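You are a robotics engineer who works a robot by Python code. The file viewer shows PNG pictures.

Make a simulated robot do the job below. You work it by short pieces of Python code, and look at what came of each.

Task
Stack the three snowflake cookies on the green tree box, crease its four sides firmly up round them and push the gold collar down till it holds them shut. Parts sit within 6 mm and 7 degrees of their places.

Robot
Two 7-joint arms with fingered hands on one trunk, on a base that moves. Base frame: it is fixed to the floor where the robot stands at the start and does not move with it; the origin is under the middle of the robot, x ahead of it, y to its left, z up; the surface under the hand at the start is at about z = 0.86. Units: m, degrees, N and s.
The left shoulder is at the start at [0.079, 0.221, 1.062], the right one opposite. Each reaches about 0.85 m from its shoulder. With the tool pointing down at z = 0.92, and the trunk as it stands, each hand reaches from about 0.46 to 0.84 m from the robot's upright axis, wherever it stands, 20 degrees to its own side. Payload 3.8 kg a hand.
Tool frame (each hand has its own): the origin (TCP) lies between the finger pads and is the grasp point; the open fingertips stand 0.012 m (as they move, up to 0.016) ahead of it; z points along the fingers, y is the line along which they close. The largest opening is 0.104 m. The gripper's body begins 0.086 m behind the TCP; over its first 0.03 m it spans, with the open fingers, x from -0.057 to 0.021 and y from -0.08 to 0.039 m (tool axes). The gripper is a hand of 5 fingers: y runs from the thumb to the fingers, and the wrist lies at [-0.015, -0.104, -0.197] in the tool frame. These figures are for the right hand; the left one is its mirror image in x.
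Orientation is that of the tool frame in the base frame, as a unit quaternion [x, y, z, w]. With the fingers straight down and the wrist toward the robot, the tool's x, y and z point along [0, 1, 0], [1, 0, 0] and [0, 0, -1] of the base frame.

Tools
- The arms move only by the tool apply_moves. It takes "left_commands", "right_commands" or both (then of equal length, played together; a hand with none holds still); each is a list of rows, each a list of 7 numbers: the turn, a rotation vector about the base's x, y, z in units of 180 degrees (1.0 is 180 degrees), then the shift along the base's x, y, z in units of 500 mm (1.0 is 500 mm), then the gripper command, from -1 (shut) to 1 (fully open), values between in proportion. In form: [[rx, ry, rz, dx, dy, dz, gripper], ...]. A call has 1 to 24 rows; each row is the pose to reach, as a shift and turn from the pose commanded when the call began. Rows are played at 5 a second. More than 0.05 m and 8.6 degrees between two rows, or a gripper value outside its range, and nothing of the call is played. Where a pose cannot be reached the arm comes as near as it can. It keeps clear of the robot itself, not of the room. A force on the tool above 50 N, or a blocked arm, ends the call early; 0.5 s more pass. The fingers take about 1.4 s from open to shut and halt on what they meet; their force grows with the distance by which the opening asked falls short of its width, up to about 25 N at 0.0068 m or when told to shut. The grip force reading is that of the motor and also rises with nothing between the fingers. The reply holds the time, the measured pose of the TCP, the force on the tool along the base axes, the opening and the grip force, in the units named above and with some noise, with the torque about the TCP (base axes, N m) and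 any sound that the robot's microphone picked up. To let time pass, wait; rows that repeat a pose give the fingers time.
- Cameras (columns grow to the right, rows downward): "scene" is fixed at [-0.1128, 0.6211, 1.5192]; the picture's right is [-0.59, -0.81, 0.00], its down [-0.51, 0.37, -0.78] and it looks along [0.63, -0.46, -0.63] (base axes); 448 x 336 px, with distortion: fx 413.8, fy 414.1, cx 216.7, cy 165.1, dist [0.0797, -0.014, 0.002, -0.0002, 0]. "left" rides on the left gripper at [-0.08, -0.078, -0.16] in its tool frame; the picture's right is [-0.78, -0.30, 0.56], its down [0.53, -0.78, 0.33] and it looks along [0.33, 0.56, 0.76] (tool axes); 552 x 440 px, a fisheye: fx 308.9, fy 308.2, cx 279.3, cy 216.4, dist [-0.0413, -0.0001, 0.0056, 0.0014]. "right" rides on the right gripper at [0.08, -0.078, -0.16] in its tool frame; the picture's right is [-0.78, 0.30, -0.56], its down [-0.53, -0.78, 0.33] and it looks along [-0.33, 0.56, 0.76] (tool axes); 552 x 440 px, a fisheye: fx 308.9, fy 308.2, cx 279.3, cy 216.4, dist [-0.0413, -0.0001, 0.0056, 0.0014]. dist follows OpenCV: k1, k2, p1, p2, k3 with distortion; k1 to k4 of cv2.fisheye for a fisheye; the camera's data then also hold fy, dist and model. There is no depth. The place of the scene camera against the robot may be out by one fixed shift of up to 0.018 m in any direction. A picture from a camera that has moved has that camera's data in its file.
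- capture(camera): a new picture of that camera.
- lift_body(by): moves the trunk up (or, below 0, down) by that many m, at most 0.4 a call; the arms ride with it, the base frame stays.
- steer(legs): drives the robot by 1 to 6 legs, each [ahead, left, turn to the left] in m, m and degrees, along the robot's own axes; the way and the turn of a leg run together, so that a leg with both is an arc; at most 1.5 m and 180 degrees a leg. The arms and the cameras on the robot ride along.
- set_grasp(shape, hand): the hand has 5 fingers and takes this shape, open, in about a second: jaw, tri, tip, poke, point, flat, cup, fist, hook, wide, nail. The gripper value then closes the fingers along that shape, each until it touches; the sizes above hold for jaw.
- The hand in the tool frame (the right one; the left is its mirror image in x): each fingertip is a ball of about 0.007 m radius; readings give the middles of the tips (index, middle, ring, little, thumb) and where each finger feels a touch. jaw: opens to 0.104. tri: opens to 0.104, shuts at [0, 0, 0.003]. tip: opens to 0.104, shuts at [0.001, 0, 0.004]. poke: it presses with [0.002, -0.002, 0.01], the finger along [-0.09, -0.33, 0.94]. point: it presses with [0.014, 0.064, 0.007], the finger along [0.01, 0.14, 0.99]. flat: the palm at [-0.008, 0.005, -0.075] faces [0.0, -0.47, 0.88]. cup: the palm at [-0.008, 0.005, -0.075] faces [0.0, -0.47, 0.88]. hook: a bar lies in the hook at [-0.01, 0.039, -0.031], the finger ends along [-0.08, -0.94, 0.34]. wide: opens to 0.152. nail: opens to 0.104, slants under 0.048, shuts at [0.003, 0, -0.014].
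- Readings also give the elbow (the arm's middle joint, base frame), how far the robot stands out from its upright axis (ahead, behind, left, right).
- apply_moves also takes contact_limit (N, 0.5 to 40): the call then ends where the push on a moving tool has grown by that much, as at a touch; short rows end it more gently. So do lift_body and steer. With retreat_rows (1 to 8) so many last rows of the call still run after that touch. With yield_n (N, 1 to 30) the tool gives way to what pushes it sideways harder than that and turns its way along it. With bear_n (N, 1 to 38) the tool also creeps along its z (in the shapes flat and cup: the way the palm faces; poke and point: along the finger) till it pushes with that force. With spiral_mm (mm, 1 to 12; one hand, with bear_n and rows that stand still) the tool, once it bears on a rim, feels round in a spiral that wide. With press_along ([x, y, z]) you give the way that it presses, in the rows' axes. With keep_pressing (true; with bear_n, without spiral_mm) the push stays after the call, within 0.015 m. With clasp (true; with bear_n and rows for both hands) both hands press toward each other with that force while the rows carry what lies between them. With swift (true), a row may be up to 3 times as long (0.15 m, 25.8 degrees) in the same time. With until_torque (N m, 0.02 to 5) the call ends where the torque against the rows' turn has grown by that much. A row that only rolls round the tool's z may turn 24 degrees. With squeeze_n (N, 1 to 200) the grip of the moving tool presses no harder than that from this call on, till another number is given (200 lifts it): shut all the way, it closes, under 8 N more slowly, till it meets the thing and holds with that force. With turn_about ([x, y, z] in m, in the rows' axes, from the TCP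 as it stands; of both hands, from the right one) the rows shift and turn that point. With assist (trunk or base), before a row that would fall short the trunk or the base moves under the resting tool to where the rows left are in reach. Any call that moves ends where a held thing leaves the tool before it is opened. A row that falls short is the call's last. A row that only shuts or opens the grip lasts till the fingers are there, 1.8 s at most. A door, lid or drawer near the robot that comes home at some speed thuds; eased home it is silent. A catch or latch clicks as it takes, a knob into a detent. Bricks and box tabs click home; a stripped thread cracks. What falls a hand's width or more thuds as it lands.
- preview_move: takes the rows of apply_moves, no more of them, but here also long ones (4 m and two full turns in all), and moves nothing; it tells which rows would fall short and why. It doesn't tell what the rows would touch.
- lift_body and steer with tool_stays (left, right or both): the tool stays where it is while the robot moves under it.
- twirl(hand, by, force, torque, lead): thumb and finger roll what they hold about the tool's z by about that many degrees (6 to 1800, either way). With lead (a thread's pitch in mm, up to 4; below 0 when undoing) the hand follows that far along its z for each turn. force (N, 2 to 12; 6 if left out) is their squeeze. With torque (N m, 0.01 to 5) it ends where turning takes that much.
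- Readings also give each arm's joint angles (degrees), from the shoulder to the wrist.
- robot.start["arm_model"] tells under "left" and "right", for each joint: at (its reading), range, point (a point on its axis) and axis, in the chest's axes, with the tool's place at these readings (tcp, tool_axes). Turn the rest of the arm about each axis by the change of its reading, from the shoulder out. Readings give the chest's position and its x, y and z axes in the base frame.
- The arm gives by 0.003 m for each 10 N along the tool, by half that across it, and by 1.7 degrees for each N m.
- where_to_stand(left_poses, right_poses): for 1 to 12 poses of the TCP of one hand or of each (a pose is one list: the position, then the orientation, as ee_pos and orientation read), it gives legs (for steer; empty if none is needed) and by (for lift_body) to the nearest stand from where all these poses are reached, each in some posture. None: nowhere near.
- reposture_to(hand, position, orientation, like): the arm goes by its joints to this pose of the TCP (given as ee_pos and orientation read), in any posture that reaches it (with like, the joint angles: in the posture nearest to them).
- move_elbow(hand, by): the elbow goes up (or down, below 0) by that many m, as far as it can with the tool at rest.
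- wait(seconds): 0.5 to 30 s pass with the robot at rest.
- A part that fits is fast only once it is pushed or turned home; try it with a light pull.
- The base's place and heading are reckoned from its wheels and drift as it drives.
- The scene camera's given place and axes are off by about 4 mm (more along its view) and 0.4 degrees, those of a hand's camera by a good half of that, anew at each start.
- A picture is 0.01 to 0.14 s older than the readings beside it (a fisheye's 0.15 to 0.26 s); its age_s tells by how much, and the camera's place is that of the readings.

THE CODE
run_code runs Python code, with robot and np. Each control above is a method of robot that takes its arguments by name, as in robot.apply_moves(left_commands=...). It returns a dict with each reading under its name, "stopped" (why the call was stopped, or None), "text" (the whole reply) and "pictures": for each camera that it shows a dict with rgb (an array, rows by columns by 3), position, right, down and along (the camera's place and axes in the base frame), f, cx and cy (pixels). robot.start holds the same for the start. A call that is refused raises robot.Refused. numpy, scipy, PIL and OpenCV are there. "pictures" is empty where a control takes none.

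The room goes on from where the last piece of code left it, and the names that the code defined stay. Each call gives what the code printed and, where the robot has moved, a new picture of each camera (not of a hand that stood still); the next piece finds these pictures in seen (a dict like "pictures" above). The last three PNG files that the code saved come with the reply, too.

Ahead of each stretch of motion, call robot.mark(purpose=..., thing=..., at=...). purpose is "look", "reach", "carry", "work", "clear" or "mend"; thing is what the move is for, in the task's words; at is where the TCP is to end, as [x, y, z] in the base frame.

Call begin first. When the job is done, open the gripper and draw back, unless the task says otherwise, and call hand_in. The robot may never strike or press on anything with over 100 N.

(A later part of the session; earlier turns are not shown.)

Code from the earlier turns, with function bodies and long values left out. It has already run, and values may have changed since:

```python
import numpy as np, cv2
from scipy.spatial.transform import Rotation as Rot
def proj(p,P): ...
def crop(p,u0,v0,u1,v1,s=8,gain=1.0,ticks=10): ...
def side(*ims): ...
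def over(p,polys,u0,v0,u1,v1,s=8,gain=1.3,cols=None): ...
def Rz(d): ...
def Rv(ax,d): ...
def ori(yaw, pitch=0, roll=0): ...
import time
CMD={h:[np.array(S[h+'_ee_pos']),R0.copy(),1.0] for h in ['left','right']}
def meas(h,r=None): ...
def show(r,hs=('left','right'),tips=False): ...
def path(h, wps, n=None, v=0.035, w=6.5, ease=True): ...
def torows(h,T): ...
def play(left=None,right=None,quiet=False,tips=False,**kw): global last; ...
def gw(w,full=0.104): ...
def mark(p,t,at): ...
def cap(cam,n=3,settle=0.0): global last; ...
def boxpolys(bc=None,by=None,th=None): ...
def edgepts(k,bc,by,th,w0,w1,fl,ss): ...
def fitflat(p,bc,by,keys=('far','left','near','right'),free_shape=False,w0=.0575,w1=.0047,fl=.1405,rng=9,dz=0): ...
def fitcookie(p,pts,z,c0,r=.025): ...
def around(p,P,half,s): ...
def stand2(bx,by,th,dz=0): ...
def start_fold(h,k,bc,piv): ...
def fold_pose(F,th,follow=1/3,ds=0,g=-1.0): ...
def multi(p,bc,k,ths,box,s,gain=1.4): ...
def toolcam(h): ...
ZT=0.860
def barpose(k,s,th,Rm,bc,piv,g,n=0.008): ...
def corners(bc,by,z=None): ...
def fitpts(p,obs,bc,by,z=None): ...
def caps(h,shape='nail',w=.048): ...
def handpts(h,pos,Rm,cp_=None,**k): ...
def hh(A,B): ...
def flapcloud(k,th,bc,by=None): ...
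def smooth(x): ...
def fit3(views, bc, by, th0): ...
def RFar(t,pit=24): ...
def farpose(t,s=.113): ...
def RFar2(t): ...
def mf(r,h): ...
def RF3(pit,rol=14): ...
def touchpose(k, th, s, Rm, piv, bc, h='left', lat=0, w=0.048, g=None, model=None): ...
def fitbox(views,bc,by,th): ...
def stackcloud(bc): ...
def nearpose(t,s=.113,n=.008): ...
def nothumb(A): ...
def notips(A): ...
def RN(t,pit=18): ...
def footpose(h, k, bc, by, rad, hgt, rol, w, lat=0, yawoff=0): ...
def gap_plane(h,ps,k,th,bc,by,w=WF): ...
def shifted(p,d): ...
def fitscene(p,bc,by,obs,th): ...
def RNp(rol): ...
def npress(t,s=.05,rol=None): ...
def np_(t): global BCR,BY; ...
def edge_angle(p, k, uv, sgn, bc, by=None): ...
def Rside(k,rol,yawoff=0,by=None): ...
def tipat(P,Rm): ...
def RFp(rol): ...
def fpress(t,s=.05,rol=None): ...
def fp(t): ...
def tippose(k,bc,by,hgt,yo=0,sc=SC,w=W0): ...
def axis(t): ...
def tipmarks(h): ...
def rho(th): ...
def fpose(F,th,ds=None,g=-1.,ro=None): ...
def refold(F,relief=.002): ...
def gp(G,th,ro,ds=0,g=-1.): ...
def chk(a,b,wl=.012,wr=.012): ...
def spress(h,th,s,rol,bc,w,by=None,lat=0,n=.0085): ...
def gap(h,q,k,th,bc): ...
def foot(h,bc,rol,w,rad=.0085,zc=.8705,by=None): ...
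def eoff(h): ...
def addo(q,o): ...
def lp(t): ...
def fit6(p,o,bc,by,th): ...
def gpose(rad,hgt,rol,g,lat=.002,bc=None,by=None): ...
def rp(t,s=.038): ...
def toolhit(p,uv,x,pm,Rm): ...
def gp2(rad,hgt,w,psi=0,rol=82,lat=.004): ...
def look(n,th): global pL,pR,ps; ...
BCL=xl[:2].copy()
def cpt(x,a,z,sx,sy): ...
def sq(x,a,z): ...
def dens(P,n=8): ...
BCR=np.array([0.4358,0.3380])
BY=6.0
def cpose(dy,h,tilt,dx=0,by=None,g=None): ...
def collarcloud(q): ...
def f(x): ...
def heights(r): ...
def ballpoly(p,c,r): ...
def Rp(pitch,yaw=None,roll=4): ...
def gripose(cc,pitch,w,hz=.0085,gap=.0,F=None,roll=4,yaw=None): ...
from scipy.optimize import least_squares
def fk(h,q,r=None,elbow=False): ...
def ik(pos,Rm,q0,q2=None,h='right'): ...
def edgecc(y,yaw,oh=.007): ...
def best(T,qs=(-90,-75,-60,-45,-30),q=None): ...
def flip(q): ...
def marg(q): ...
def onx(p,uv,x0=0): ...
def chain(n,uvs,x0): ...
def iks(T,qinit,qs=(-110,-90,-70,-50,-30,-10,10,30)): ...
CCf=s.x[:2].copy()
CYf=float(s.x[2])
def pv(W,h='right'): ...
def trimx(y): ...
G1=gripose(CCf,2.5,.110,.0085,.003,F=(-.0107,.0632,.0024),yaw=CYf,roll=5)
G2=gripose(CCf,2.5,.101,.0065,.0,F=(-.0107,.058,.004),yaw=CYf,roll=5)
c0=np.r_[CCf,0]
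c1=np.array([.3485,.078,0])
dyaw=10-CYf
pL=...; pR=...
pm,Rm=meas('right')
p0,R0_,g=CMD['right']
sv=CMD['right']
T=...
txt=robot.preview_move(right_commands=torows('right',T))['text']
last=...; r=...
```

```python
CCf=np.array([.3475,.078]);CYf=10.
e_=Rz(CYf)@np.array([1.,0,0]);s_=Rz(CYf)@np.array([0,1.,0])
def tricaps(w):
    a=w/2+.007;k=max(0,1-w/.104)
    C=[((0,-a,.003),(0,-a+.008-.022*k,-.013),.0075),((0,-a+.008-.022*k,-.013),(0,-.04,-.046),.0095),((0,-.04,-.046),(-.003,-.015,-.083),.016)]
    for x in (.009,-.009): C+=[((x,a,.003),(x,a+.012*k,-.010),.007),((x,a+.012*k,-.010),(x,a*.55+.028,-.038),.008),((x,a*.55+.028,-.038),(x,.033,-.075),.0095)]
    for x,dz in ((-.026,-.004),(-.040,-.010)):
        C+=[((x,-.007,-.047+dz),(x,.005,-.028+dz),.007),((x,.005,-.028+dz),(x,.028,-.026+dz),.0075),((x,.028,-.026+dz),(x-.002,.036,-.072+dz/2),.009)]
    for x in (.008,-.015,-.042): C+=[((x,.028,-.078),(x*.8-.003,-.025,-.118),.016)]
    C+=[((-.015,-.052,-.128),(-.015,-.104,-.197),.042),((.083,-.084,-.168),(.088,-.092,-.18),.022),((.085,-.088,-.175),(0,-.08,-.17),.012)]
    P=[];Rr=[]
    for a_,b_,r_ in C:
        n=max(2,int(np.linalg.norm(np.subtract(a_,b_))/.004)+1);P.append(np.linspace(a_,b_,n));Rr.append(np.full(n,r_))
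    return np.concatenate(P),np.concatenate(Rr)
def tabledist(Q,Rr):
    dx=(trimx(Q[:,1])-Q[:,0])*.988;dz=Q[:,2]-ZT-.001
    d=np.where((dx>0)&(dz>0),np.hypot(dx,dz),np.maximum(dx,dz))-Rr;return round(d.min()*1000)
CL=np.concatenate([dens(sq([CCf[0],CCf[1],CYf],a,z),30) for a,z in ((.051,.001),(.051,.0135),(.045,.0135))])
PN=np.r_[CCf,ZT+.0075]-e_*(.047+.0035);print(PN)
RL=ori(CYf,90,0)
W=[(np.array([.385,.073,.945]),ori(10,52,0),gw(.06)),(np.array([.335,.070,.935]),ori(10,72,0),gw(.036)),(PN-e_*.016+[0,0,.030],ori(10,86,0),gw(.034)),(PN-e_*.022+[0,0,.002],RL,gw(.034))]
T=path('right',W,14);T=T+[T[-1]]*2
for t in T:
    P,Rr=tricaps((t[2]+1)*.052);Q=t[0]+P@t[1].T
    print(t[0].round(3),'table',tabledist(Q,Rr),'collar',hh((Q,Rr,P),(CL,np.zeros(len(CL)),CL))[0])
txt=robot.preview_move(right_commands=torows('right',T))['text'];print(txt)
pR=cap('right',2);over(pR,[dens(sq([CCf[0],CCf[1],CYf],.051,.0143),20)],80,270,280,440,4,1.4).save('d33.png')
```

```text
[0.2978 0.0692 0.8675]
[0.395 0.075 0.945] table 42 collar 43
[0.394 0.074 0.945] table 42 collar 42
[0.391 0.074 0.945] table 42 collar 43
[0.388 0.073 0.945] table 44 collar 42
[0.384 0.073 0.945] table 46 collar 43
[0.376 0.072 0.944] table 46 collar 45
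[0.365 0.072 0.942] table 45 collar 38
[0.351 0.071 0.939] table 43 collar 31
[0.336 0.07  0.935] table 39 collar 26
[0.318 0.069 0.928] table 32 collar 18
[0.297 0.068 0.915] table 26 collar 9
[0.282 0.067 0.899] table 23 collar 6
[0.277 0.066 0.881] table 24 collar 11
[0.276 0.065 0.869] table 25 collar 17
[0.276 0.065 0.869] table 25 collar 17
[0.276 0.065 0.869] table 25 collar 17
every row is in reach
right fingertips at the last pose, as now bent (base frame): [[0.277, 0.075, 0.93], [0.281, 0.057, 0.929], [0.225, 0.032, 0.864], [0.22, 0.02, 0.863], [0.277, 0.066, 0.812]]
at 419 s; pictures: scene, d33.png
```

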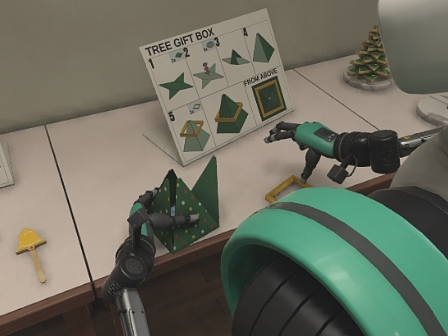

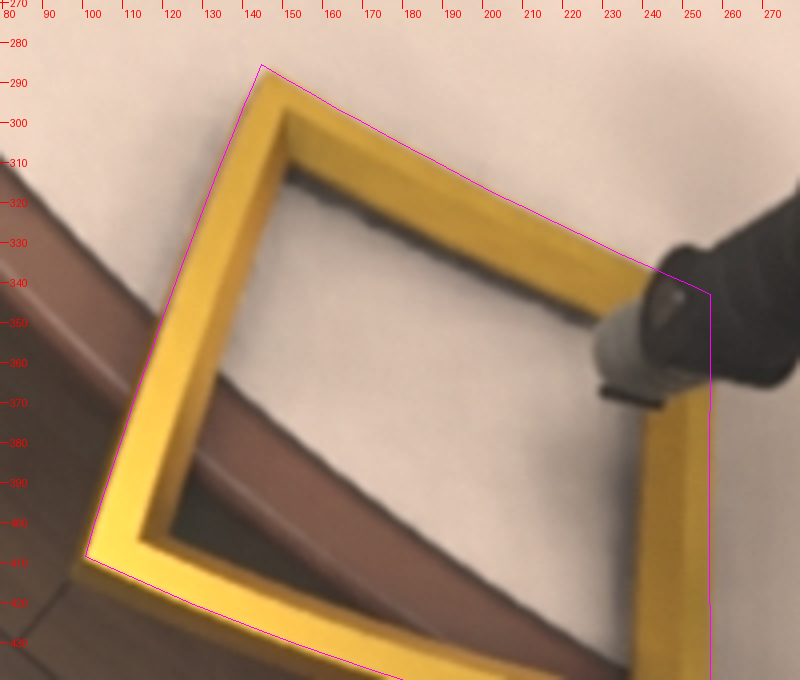

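```python
W=[(np.array([.383,.073,.947]),ori(10,52,0),gw(.06)),(np.array([.328,.069,.942]),ori(10,72,0),gw(.036)),(PN-e_*.026+[0,0,.040],ori(10,87,0),gw(.034)),(PN-e_*.026+[0,0,.002],RL,gw(.034))]
T=path('right',W,15);T=T+[T[-1]]*2
cl=[]
for t in T:
    P,Rr=tricaps((t[2]+1)*.052);Q=t[0]+P@t[1].T;cl.append(hh((Q,Rr,P),(CL,np.zeros(len(CL)),CL))[0])
txt=robot.preview_move(right_commands=torows('right',T))['text'];print(cl,txt)
if 'short' not in txt and min(cl)>=14:
    mark('reach','gold collar',PN)
    r=play(right=T,tips=True);heights(r)
    pR=cap('right',3,.2);pL=cap('left',3)
    pm,Rm=meas('right');tips=np.array(r['right_fingertips'])
    polys=lambda p:[dens(sq([CCf[0],CCf[1],CYf],.051,z),20) for z in (.0015,.0138)]+[ballpoly(p,pm+Rm@t,.0068) for t in tips[[0,1,4]]]
    side(over(pR,polys(pR),150,160,380,360,4,1.6),over(pL,polys(pL),390,340,490,440,8,1.7)).save('d34.png')
```

```text
[43, 43, 44, 45, 45, 48, 43, 38, 34, 29, 25, 21, 16, 16, 20, 20, 20] every row is in reach
right fingertips at the last pose, as now bent (base frame): [[0.273, 0.074, 0.93], [0.277, 0.057, 0.929], [0.221, 0.031, 0.864], [0.216, 0.019, 0.863], [0.273, 0.066, 0.812]]
t 424.8 stopped None
right pos [0.2697 0.0644 0.8706] err [-2.5 -0.3  1.1] rot [0.2 0.7 0.2] F [-0.2, 0.0, -0.5] w 0.0335 gf 0.1 q [-4.4, 50.9, -67.0, 95.5, -122.6, -96.7, 142.6] el [-0.0068, -0.1799, 1.0207]
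   tips [[0.0089, 0.0236, 0.0043], [-0.009, 0.0244, 0.0049], [-0.0243, -0.0069, -0.0544], [-0.0372, -0.0081, -0.0615], [0.0001, -0.0246, 0.0036]]
    left_mean force: [0.06, 0.22, 0.78] | left_touch: [-, [0.0126, 0.0462, 0.0043], -, -, -] | right_mean force: [-0.49, -0.41, -0.29] | right joints allow a turn about the tool's z of: [10.0, -240.0]
touch z [] centres [0.8942, 0.8949, 0.8641, 0.8629, 0.846]
at 425 s; pictures: scene, right, d34.png
```

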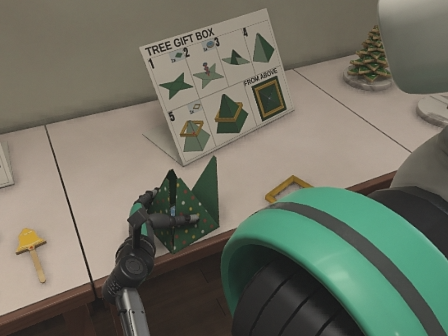

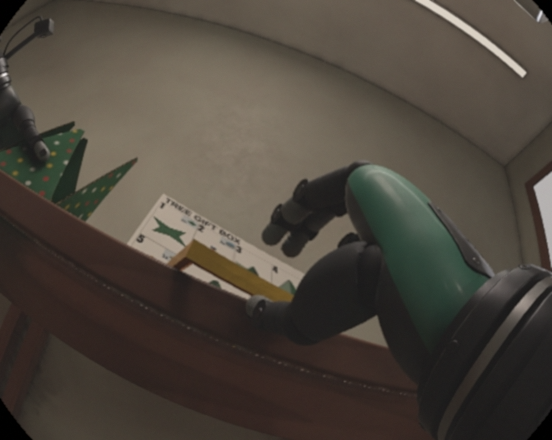

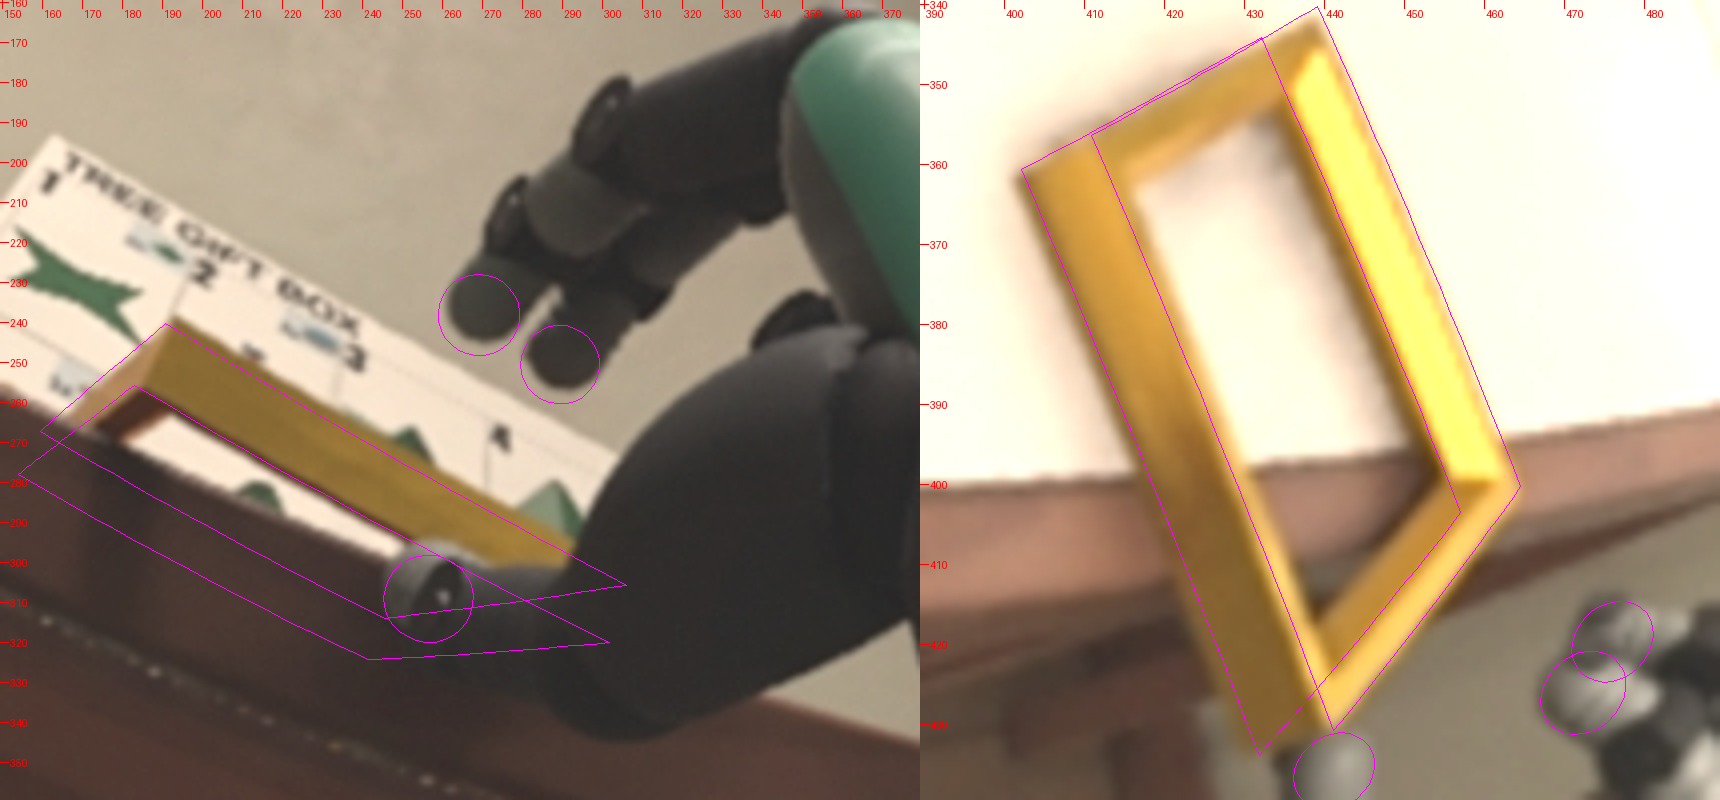

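```python
tgt=PN+[0,0,-.0003]
mark('reach','gold collar',tgt)
T=path('right',[(tgt,RL,gw(.026))],6);T=T+[T[-1]]*2
r=play(right=T,tips=True);heights(r)
pR=cap('right',3,.2);pL=cap('left',4)
pm,Rm=meas('right');tips=np.array(r['right_fingertips'])
print('radius of the tips',[round(float((np.r_[CCf,0]-(pm+Rm@t))@e_),4) for t in tips[[0,1,4]]])
side(over(pR,polys(pR),180,180,340,340,5,1.7),over(pL,polys(pL),415,380,490,440,13,1.7)).save('d35.png')
crop(pL,415,380,490,440,13,1.7).save('d36.png')
```

```text
t 426.5 stopped None
right pos [0.2959 0.0684 0.8686] err [-1.9 -0.8  1.4] rot [0.2 0.7 0.1] F [0.5, -0.2, 1.1] w 0.026 gf 0.0 q [-1.6, 49.1, -66.1, 93.6, -121.2, -93.9, 143.7] el [0.0038, -0.1736, 1.0113]
   tips [[0.0093, 0.0194, 0.0042], [-0.0088, 0.0207, 0.0043], [-0.0232, -0.0072, -0.0547], [-0.0362, -0.0075, -0.0607], [0.0003, -0.0206, 0.0034]]
    left_mean force: [-0.03, -0.09, 0.48] | left_touch: [-, [0.0131, 0.046, 0.0041], -, -, [-0.0006, -0.0322, -0.0447]] | right_mean force: [-0.49, -0.08, 0.37] | right joints allow a turn about the tool's z of: [10.0, -120.0]
touch z [] centres [0.888, 0.8892, 0.8619, 0.8616, 0.848]
radius of the tips [0.0481, 0.0479, 0.0493]
at 427 s; pictures: scene, right, d35.png, d36.png
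```

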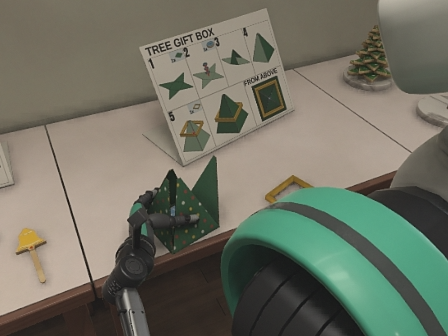

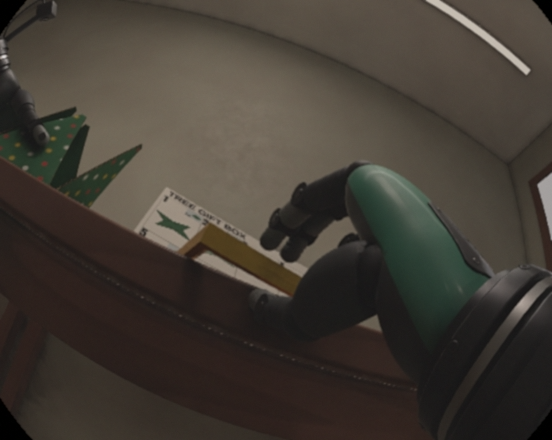

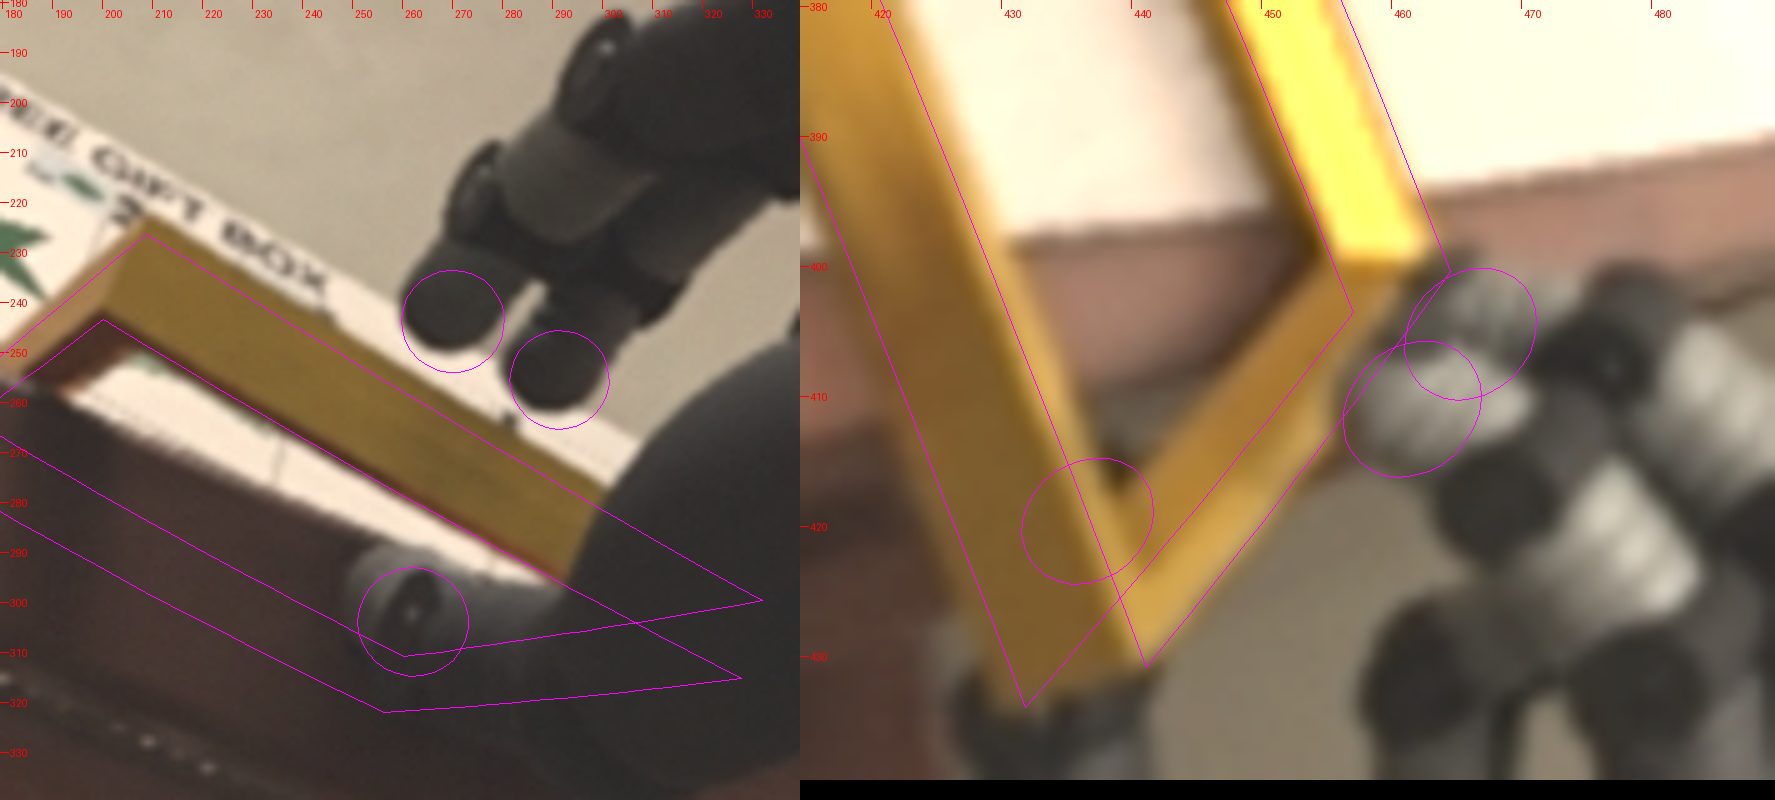

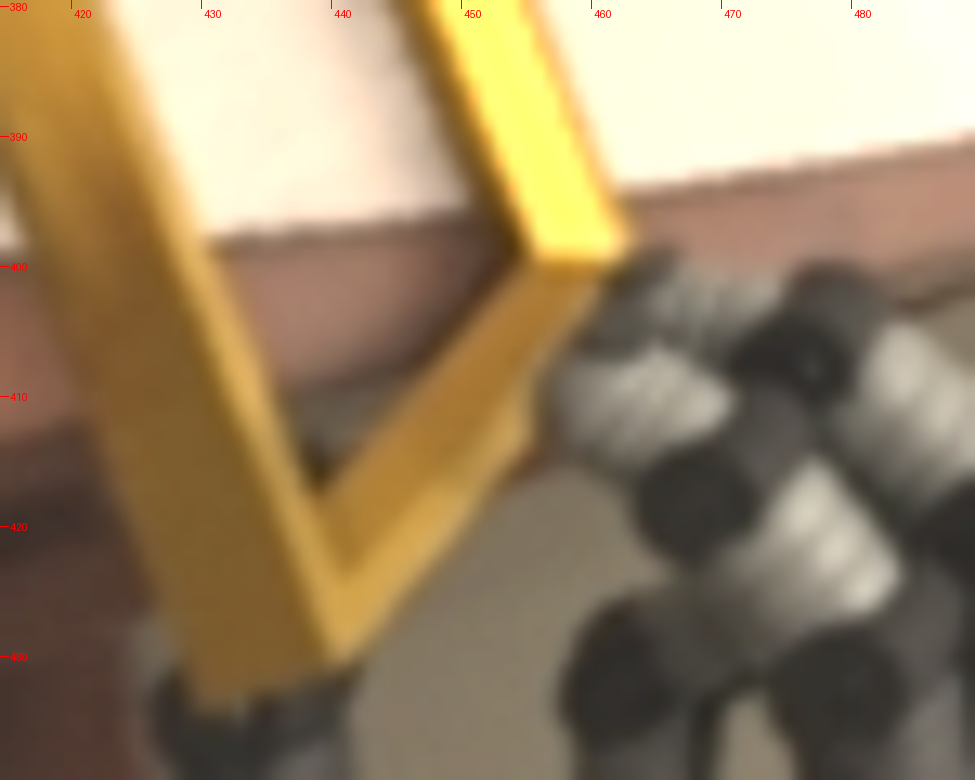

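```python
tgt=CMD['right'][0]+e_*.0012+[0,0,-.0005];RL2=ori(CYf,92.5,0)
T=[(tgt,RL2,gw(.021)),(tgt,RL2,gw(.016)),(tgt,RL2,gw(.010))]+[(tgt,RL2,-1.)]*5
txt=robot.preview_move(right_commands=torows('right',T))['text'];print(txt)
if 'short' not in txt:
    mark('reach','gold collar',tgt)
    r=play(right=T,tips=True,squeeze_n=14);heights(r)
    pm,Rm=meas('right');tips=np.array(r['right_fingertips'])
    print('radius of the tips',[round(float((np.r_[CCf,0]-(pm+Rm@t))@e_),4) for t in tips[[0,1,4]]],'touch',[None if t is None else round(float((np.r_[CCf,0]-(pm+Rm@np.array(t)))@e_),4) for t in r.get('right_touch',[])])
    pR=cap('right',3,.2);pL=cap('left',3)
    side(crop(pR,180,180,340,340,5,1.7),over(pL,polys(pL)[:2],390,335,490,440,8,1.7)).save('d37.png')
```

```text
every row is in reach
right fingertips at the last pose, as now bent (base frame): [[0.3, 0.079, 0.888], [0.303, 0.061, 0.888], [0.248, 0.037, 0.859], [0.244, 0.024, 0.857], [0.302, 0.07, 0.847]]
t 428.7 stopped None
right pos [0.297  0.0693 0.8687] err [-1.9 -0.1  2. ] rot [0.2 0.4 0.1] F [-1.9, 1.1, 0.4] w 0.0137 gf 14.4 q [-0.7, 47.2, -66.1, 90.4, -123.0, -96.1, 145.0] el [0.0026, -0.1694, 1.0032]
   tips [[0.0089, 0.0126, 0.0034], [-0.0093, 0.0124, 0.0022], [-0.0257, -0.0061, -0.065], [-0.0361, -0.0062, -0.0698], [0.0011, -0.011, 0.0024]]
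    left_mean force: [0.11, -0.08, 0.34] | left_touch: [-, [0.013, 0.0458, 0.0038], -, -, [0.0008, -0.0371, -0.026]] | right_mean force: [-1.23, -0.18, 0.01] | right_touch: [[0.0085, 0.0077, 0.0032], [-0.0088, 0.0085, 0.0032], -, -, [0.0001, -0.0063, 0.003]] | right joints allow a turn about the tool's z of: [10.0, -130.0]
touch z [0.8766, 0.8773, None, None, 0.8625] centres [0.8815, 0.8811, 0.8601, 0.8598, 0.8578]
radius of the tips [0.0483, 0.0495, 0.0484] touch [0.0483, 0.0483, None, None, 0.048]
at 429 s; pictures: scene, right, d37.png
```

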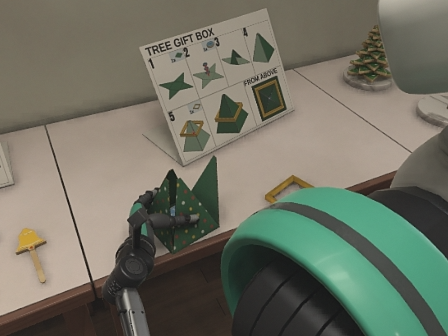

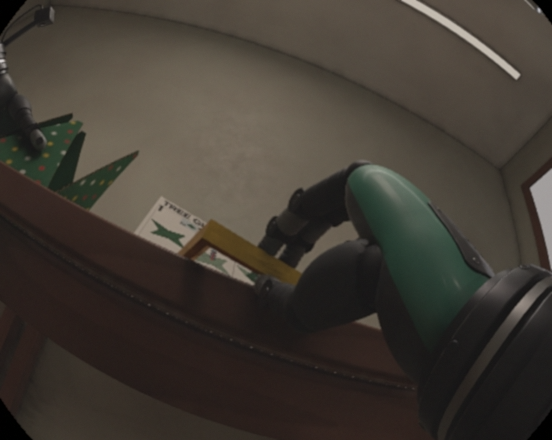

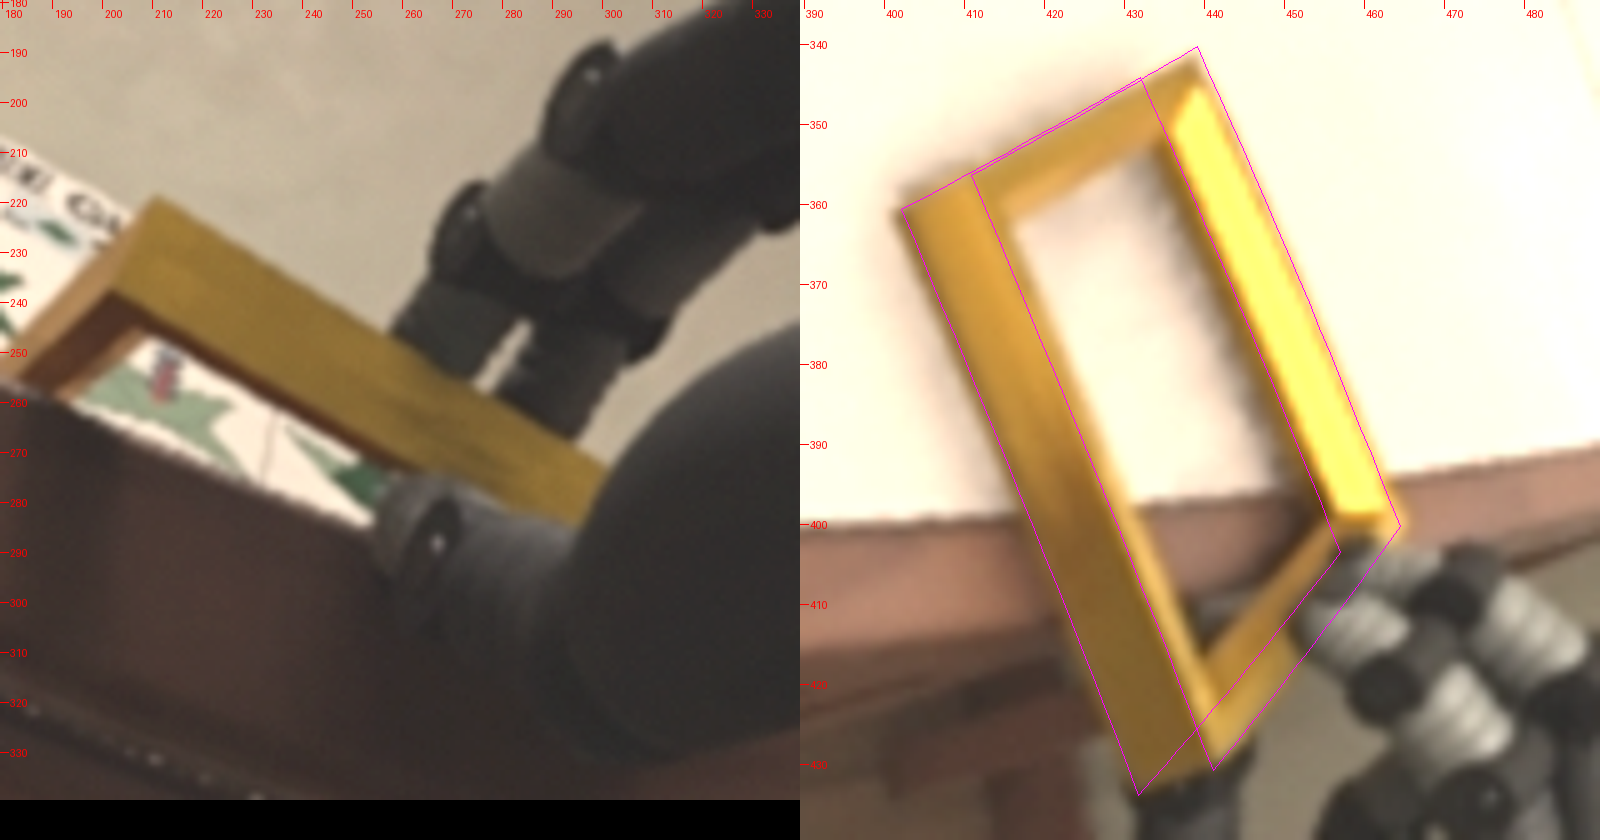

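```python
pR0=pR;pL0=pL
tgt=CMD['right'][0]+np.array([-.0005,0,0.012])
mark('carry','gold collar',tgt)
T=path('right',[(tgt,None,None)],4)
r=play(right=T+[T[-1]]*3,tips=True);heights(r)
seq=[cap('right',1) for i in range(2)]
pL=cap('left',2)
side(crop(pR0,150,190,330,340,4,1.6),crop(seq[0],150,190,330,340,4,1.6),crop(seq[-1],150,190,330,340,4,1.6)).save('d38.png')
side(crop(pL0,390,320,500,440,6,1.5),crop(pL,390,320,500,440,6,1.5)).save('d39.png')
```

```text
t 430.2 stopped None
right pos [0.2971 0.0699 0.8807] err [-1.3  0.5  2. ] rot [ 0.2  0.6 -0.1] F [-0.7, 0.4, -1.1] w 0.0137 gf 13.9 q [-1.1, 49.1, -65.8, 94.0, -122.6, -95.1, 143.4] el [0.0001, -0.1764, 1.0112]
   tips [[0.0089, 0.0126, 0.0034], [-0.0093, 0.0124, 0.0022], [-0.0247, -0.0052, -0.0644], [-0.0361, -0.0062, -0.0698], [0.0011, -0.011, 0.0024]]
    left_mean force: [-0.03, 0.21, 0.49] | left_touch: [-, [0.0128, 0.046, 0.0035], -, -, [-0.0011, -0.0322, -0.0437]] | right_mean force: [0.15, -0.11, -1.19] | right_touch: [[0.008, 0.0078, 0.0033], [-0.0094, 0.0097, 0.0034], -, -, [0.0011, -0.0062, 0.0035]] | right joints allow a turn about the tool's z of: [10.0, -130.0]
touch z [0.8887, 0.8905, None, None, 0.8746] centres [0.8935, 0.8931, 0.8732, 0.8719, 0.8698]
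at 430 s; pictures: scene, right, d39.png
```

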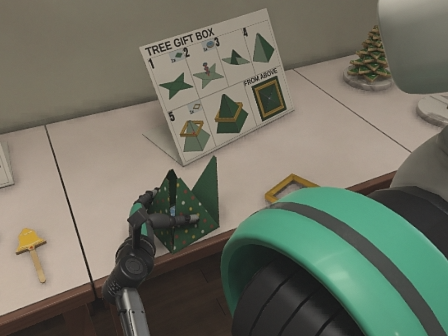

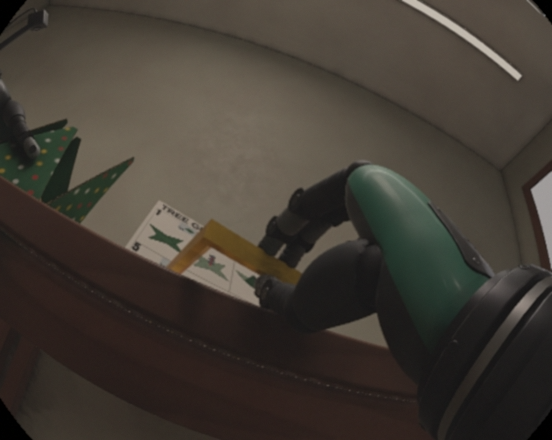

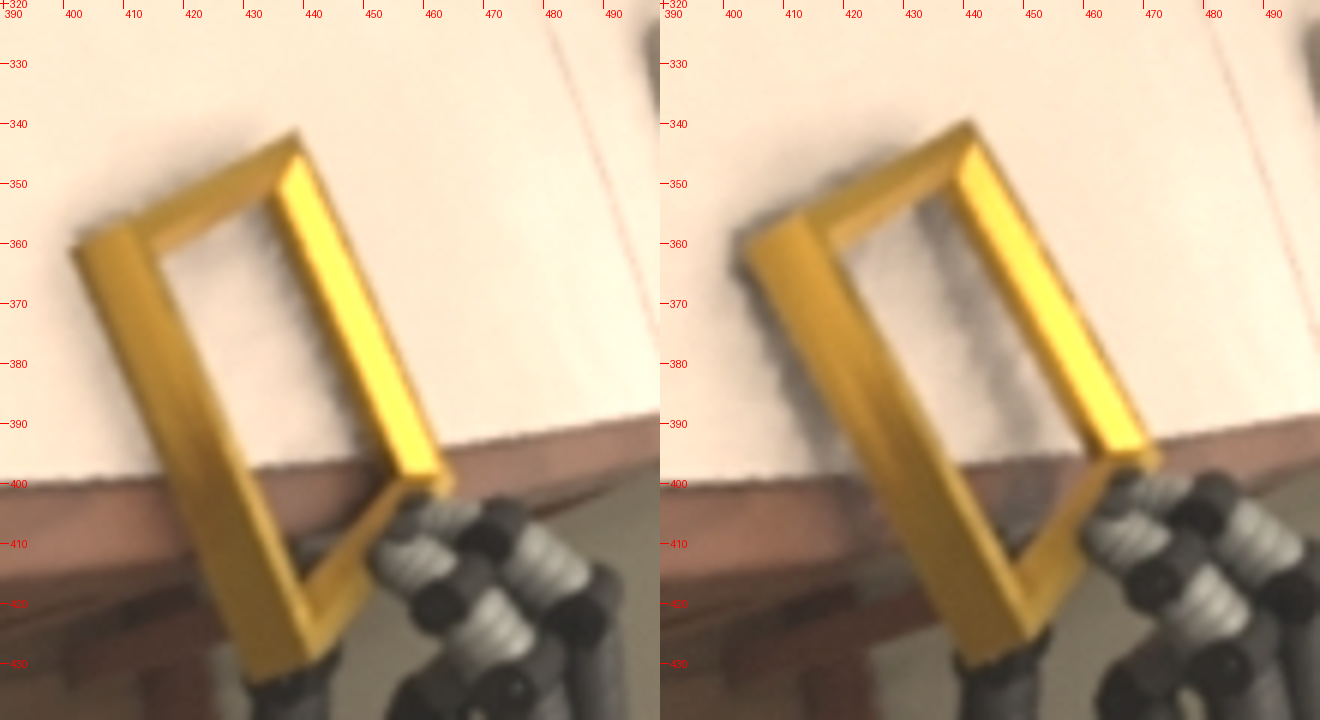

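```python
pL1=pL
time.sleep(1.5)
pL=cap('left',3);pR=cap('right',2)
side(crop(pL1,395,330,480,440,9,1.5),crop(pL,395,330,480,440,9,1.5)).save('d40.png')
print(pL['rs'][0]['taken'],pL1['rs'][0]['taken'])
```

```text
at 430 s; pictures: d40.png
```

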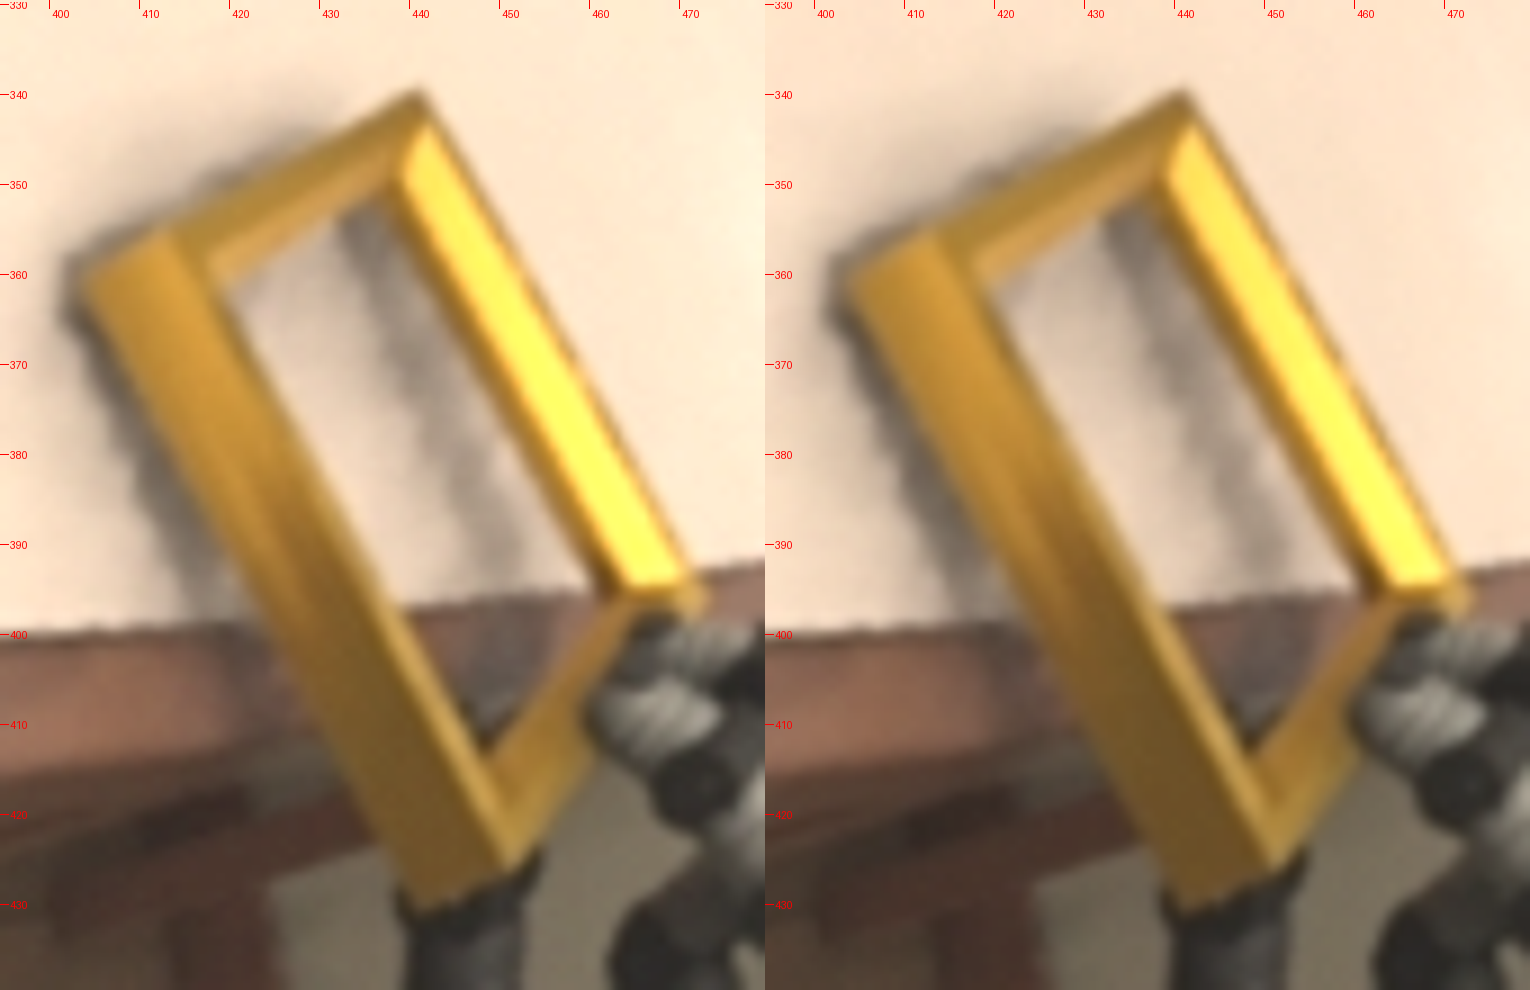

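```python
pm,Rm=meas('right')
RT0=np.array([[0,1,0],[0,0,1],[1,0,0.]])   # columns: collar's forward, left, up in tool axes
PIN=np.array([0,.001,.003])
def colT(x):
    RT=RT0@Rot.from_euler('yxz',x[:3],degrees=True).as_matrix()
    return RT,PIN+RT@np.array([.048+x[3],x[4],0])
def cptT(x,sx,sy,a,z):
    RT,cT=colT(x);return cT+RT@np.array([sx*a,sy*a,z])
oL=[((1,1,.051,-.0062),(403.5,361)),((1,1,.051,.0062),(413,355.3)),((1,-1,.051,.0062),(441,339.3)),((-1,1,.051,.0062),(451,426.5)),((-1,1,.051,-.0062),(440.5,431)),((-1,-1,.051,.0062),(473.5,396))]
oRr=[((-1,1,.051,.0062),(211,219)),((-1,1,.051,-.0062),(202,237.3))]
def fr(x):
    return np.r_[np.concatenate([np.ravel(proj(pL,pm+Rm@cptT(x,*c)))+x[5:7]-uv for c,uv in oL]),np.concatenate([np.ravel(proj(pR,pm+Rm@cptT(x,*c)))+[-1,-3]-np.array(uv) for c,uv in oRr]),x[3]*500,x[4]*200,x[5:7]*.3]
s=least_squares(fr,np.zeros(7));print(s.x.round(4),s.fun.round(1))
xT=s.x[:5];RT,cT=colT(xT);oR=np.zeros(3)
print('collar axes',(Rm@RT).round(3),'centre',pm+Rm@cT)
ps_=cap('scene',2)
def colpolys(pm,Rm,x):return [dens(np.array([pm+Rm@cptT(x,sx,sy,a,z) for sx,sy in ((1,1),(1,-1),(-1,-1),(-1,1),(1,1))]),15) for a,z in ((.051,.0062),(.051,-.0062))]
side(over(pR,colpolys(pm,Rm,xT),150,190,340,350,4,1.6),over(pL,colpolys(pm,Rm,xT),390,325,490,440,6,1.5)).save('d41.png')
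```

```text
[ 7.9327 -1.2759 -0.1537 -0.0007 -0.0004 -1.0361 -0.3951] [ 0.5 -0.4 -0.7  0.1  0.2 -0.3 -0.4  0.4  1.   0.1 -0.5  0.1 -1.   1.   0.9 -0.9 -0.3 -0.1 -0.3 -0.1]
collar axes [[ 0.98  -0.169  0.1  ]
 [ 0.166  0.985  0.033]
 [-0.105 -0.016  0.994]] centre [0.3465 0.0779 0.8769]
at 430 s; pictures: d41.png
```

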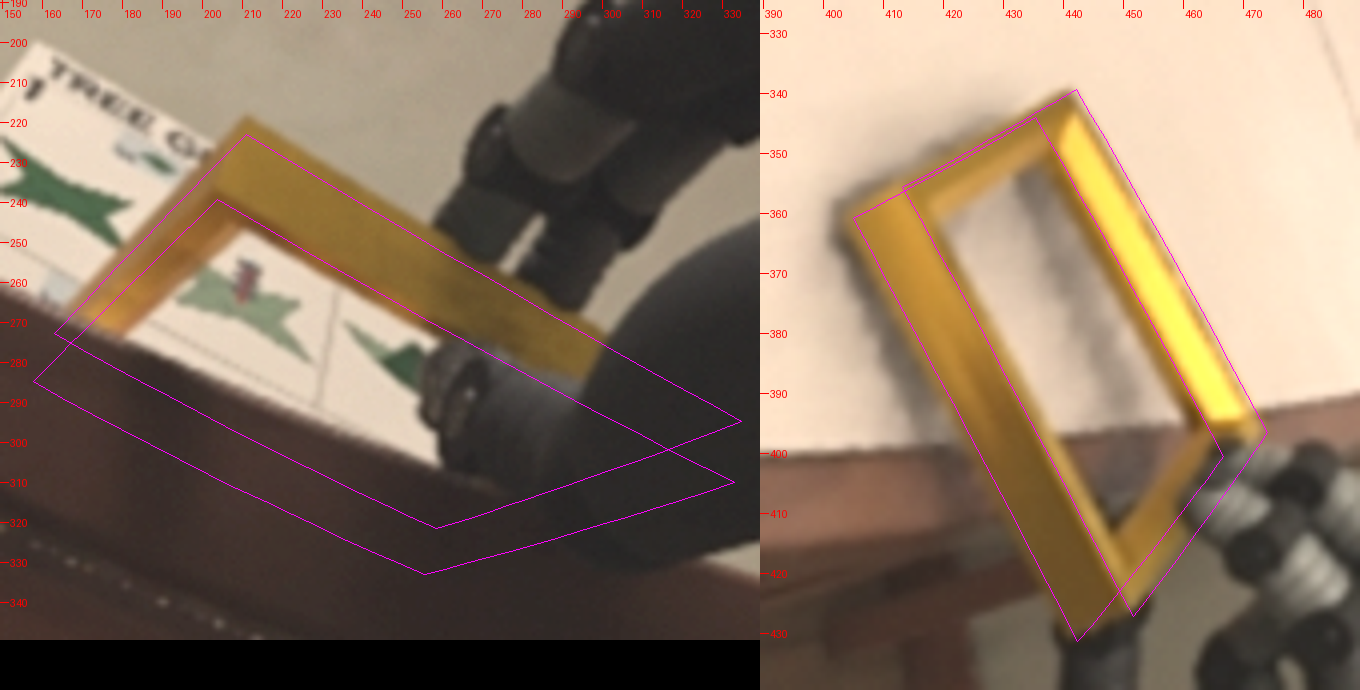

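```python
def leftcloud(pos=None,Rm=None,tips=None):
    if pos is None: pos,Rm=meas('left')
    t=np.array(last['left_fingertips']) if tips is None else tips
    C=[(t[4],(0,t[4][1]*.86,-.015),.008),((0,t[4][1]*.86,-.015),(0,t[4][1]*.67,-.046),.0095),((0,t[4][1]*.67,-.046),(0.003,-.015,-.083),.016)]
    for i,x in enumerate((-.007,.011,.028,.043)):
        mid=np.array([x,(t[i][1]+.033)/2+.008,-.038]);C+=[(t[i],mid,.008),(mid,(x,.033,-.075),.0095)]
    for x in (-.008,.015,.042): C+=[((x,.028,-.078),(x*.8+.003,-.025,-.118),.016)]
    C+=[((.015,-.052,-.128),(.015,-.104,-.197),.042),((-.083,-.084,-.168),(-.088,-.092,-.18),.022),((-.085,-.088,-.175),(0,-.08,-.17),.012)]
    P=[];Rr=[]
    for a_,b_,r_ in C:
        n=max(2,int(np.linalg.norm(np.subtract(a_,b_))/.004)+1);P.append(np.linspace(a_,b_,n));Rr.append(np.full(n,r_))
    P=np.concatenate(P);return pos+P@Rm.T+np.r_[np.array(BCR)-BCL,0],np.concatenate(Rr),P
LC=leftcloud();TH={'near':111,'far':106,'left':107,'right':80}
FC={k:flapcloud(k,TH[k],BCR,BY) for k in TH}
def chk(t,fl=TH,left=True):
    P,Rr=tricaps(.013);H=(t[0]+P@t[1].T,Rr,P);Cc=collarcloud(t)
    return dict(table=tabledist(H[0],Rr),ctab=round((Cc[0][:,2].min()-ZT)*1000),hl=hh(H,LC)[0],cl=hh(Cc,LC)[0],hf=min(hh(H,FC[k])[0] for k in fl),**{k:hh(Cc,FC[k])[0] for k in fl})
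pm,Rm=meas('right');c_now=CMD['right'][0]+CMD['right'][1]@cT
W=[(CMD['right'][0]+[0.002,0,.04],Rv(s_,-3)@CMD['right'][1],None),cpose(-.215,.115,5,-.035,by=9),cpose(-.135,.166,15,-.003,by=7),cpose(-.066,.172,22,.004)]
T=path('right',W,16)
for t in T[1::2]+[cpose(-.066,.15,22,.004),cpose(-.066,.137,22,.004),cpose(-.03,.137,22,.004),cpose(0.002,.137,22,.004),cpose(0.002,.125,11,.004),cpose(0.001,.115,0,.004)]: print(t[0].round(3),chk(t))
print(pv(W+[cpose(-.066,.137,22,.004),cpose(0.002,.137,22,.004),cpose(0.001,.115,0,.004),cpose(0,.07,0,0)]))
```

```text
[0.3   0.069 0.913] {'table': 25, 'ctab': 42, 'hl': 242, 'cl': 176, 'hf': 208, 'near': 144, 'far': 190, 'left': 234, 'right': 130}
[0.322 0.076 0.94 ] {'table': 30, 'ctab': 72, 'hl': 233, 'cl': 173, 'hf': 195, 'near': 151, 'far': 178, 'left': 219, 'right': 119}
[0.367 0.096 0.96 ] {'table': 26, 'ctab': 91, 'hl': 209, 'cl': 165, 'hf': 159, 'near': 149, 'far': 151, 'left': 197, 'right': 98}
[0.388 0.121 0.981] {'table': 24, 'ctab': 111, 'hl': 180, 'cl': 154, 'hf': 129, 'near': 138, 'far': 135, 'left': 174, 'right': 74}
[0.396 0.157 1.008] {'table': 43, 'ctab': 134, 'hl': 146, 'cl': 141, 'hf': 94, 'near': 118, 'far': 115, 'left': 142, 'right': 42}
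[0.399 0.199 1.025] {'table': 60, 'ctab': 147, 'hl': 112, 'cl': 130, 'hf': 57, 'near': 89, 'far': 87, 'left': 108, 'right': 33}
[0.399 0.241 1.03 ] {'table': 71, 'ctab': 148, 'hl': 81, 'cl': 121, 'hf': 35, 'near': 63, 'far': 60, 'left': 77, 'right': 46}
[0.397 0.268 1.031] {'table': 77, 'ctab': 147, 'hl': 68, 'cl': 114, 'hf': 40, 'near': 54, 'far': 50, 'left': 61, 'right': 24}
[0.397 0.268 1.009] {'table': 60, 'ctab': 125, 'hl': 50, 'cl': 94, 'hf': 32, 'near': 34, 'far': 30, 'left': 44, 'right': 19}
[0.397 0.268 0.996] {'table': 50, 'ctab': 112, 'hl': 41, 'cl': 82, 'hf': 27, 'near': 22, 'far': 19, 'left': 38, 'right': 22}
[0.393 0.304 0.996] {'table': 57, 'ctab': 112, 'hl': 31, 'cl': 68, 'hf': 22, 'near': 19, 'far': 16, 'left': 14, 'right': 2}
[0.39  0.336 0.996] {'table': 63, 'ctab': 112, 'hl': 28, 'cl': 54, 'hf': 20, 'near': 24, 'far': 21, 'left': 26, 'right': 33}
[0.39  0.336 0.984] {'table': 53, 'ctab': 109, 'hl': 22, 'cl': 34, 'hf': 16, 'near': 21, 'far': 18, 'left': 21, 'right': 31}
[0.39  0.335 0.974] {'table': 45, 'ctab': 109, 'hl': 13, 'cl': 16, 'hf': 12, 'near': 19, 'far': 16, 'left': 15, 'right': 28}
every row is in reach
at 430 s; pictures: scene
```

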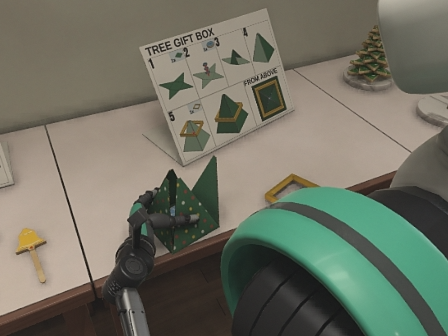

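```python
T=path('right',W,18);T=T+[T[-1]]*2
mark('carry','gold collar',T[-1][0])
r=play(right=T,tips=True)
pR=cap('right',3,.2);pL=cap('left',3);ps=cap('scene',3)
pm,Rm=meas('right')
over(pR,colpolys(pm,Rm,xT)+boxpolys(BCR,BY,th=TH),40,150,380,440,4,1.6).save('d42.png')
over(pL,colpolys(pm,Rm,xT)+boxpolys(BCL,BY,th=TH),250,60,552,330,4,1.4).save('d43.png')
```

```text
t 434.3 stopped None
right pos [0.3947 0.2683 1.0318] err [-2.  -0.1  1. ] rot [0.4 0.7 0.3] F [0.4, 0.0, -1.6] w 0.0149 gf 14.6 q [15.3, 13.8, -64.8, 96.8, -114.0, -84.2, 127.4] el [0.0693, -0.0125, 0.9402]
   tips [[0.0089, 0.0126, 0.0034], [-0.0093, 0.0124, 0.0022], [-0.025, -0.0043, -0.065], [-0.0361, -0.0062, -0.0698], [0.0011, -0.011, 0.0024]]
    left_mean force: [-0.09, -0.21, 0.16] | left_touch: [-, [0.0129, 0.0457, 0.004], -, -, [-0.001, -0.032, -0.0453]] | right_mean force: [0.21, -0.15, -1.2] | right_touch: [[0.0092, 0.0087, 0.0034], [-0.0087, 0.0074, 0.0021], -, -, [0.0007, -0.0057, 0.0017]] | right joints allow a turn about the tool's z of: [70.0, -90.0]
at 434 s; pictures: scene, right, d42.png, d43.png
```

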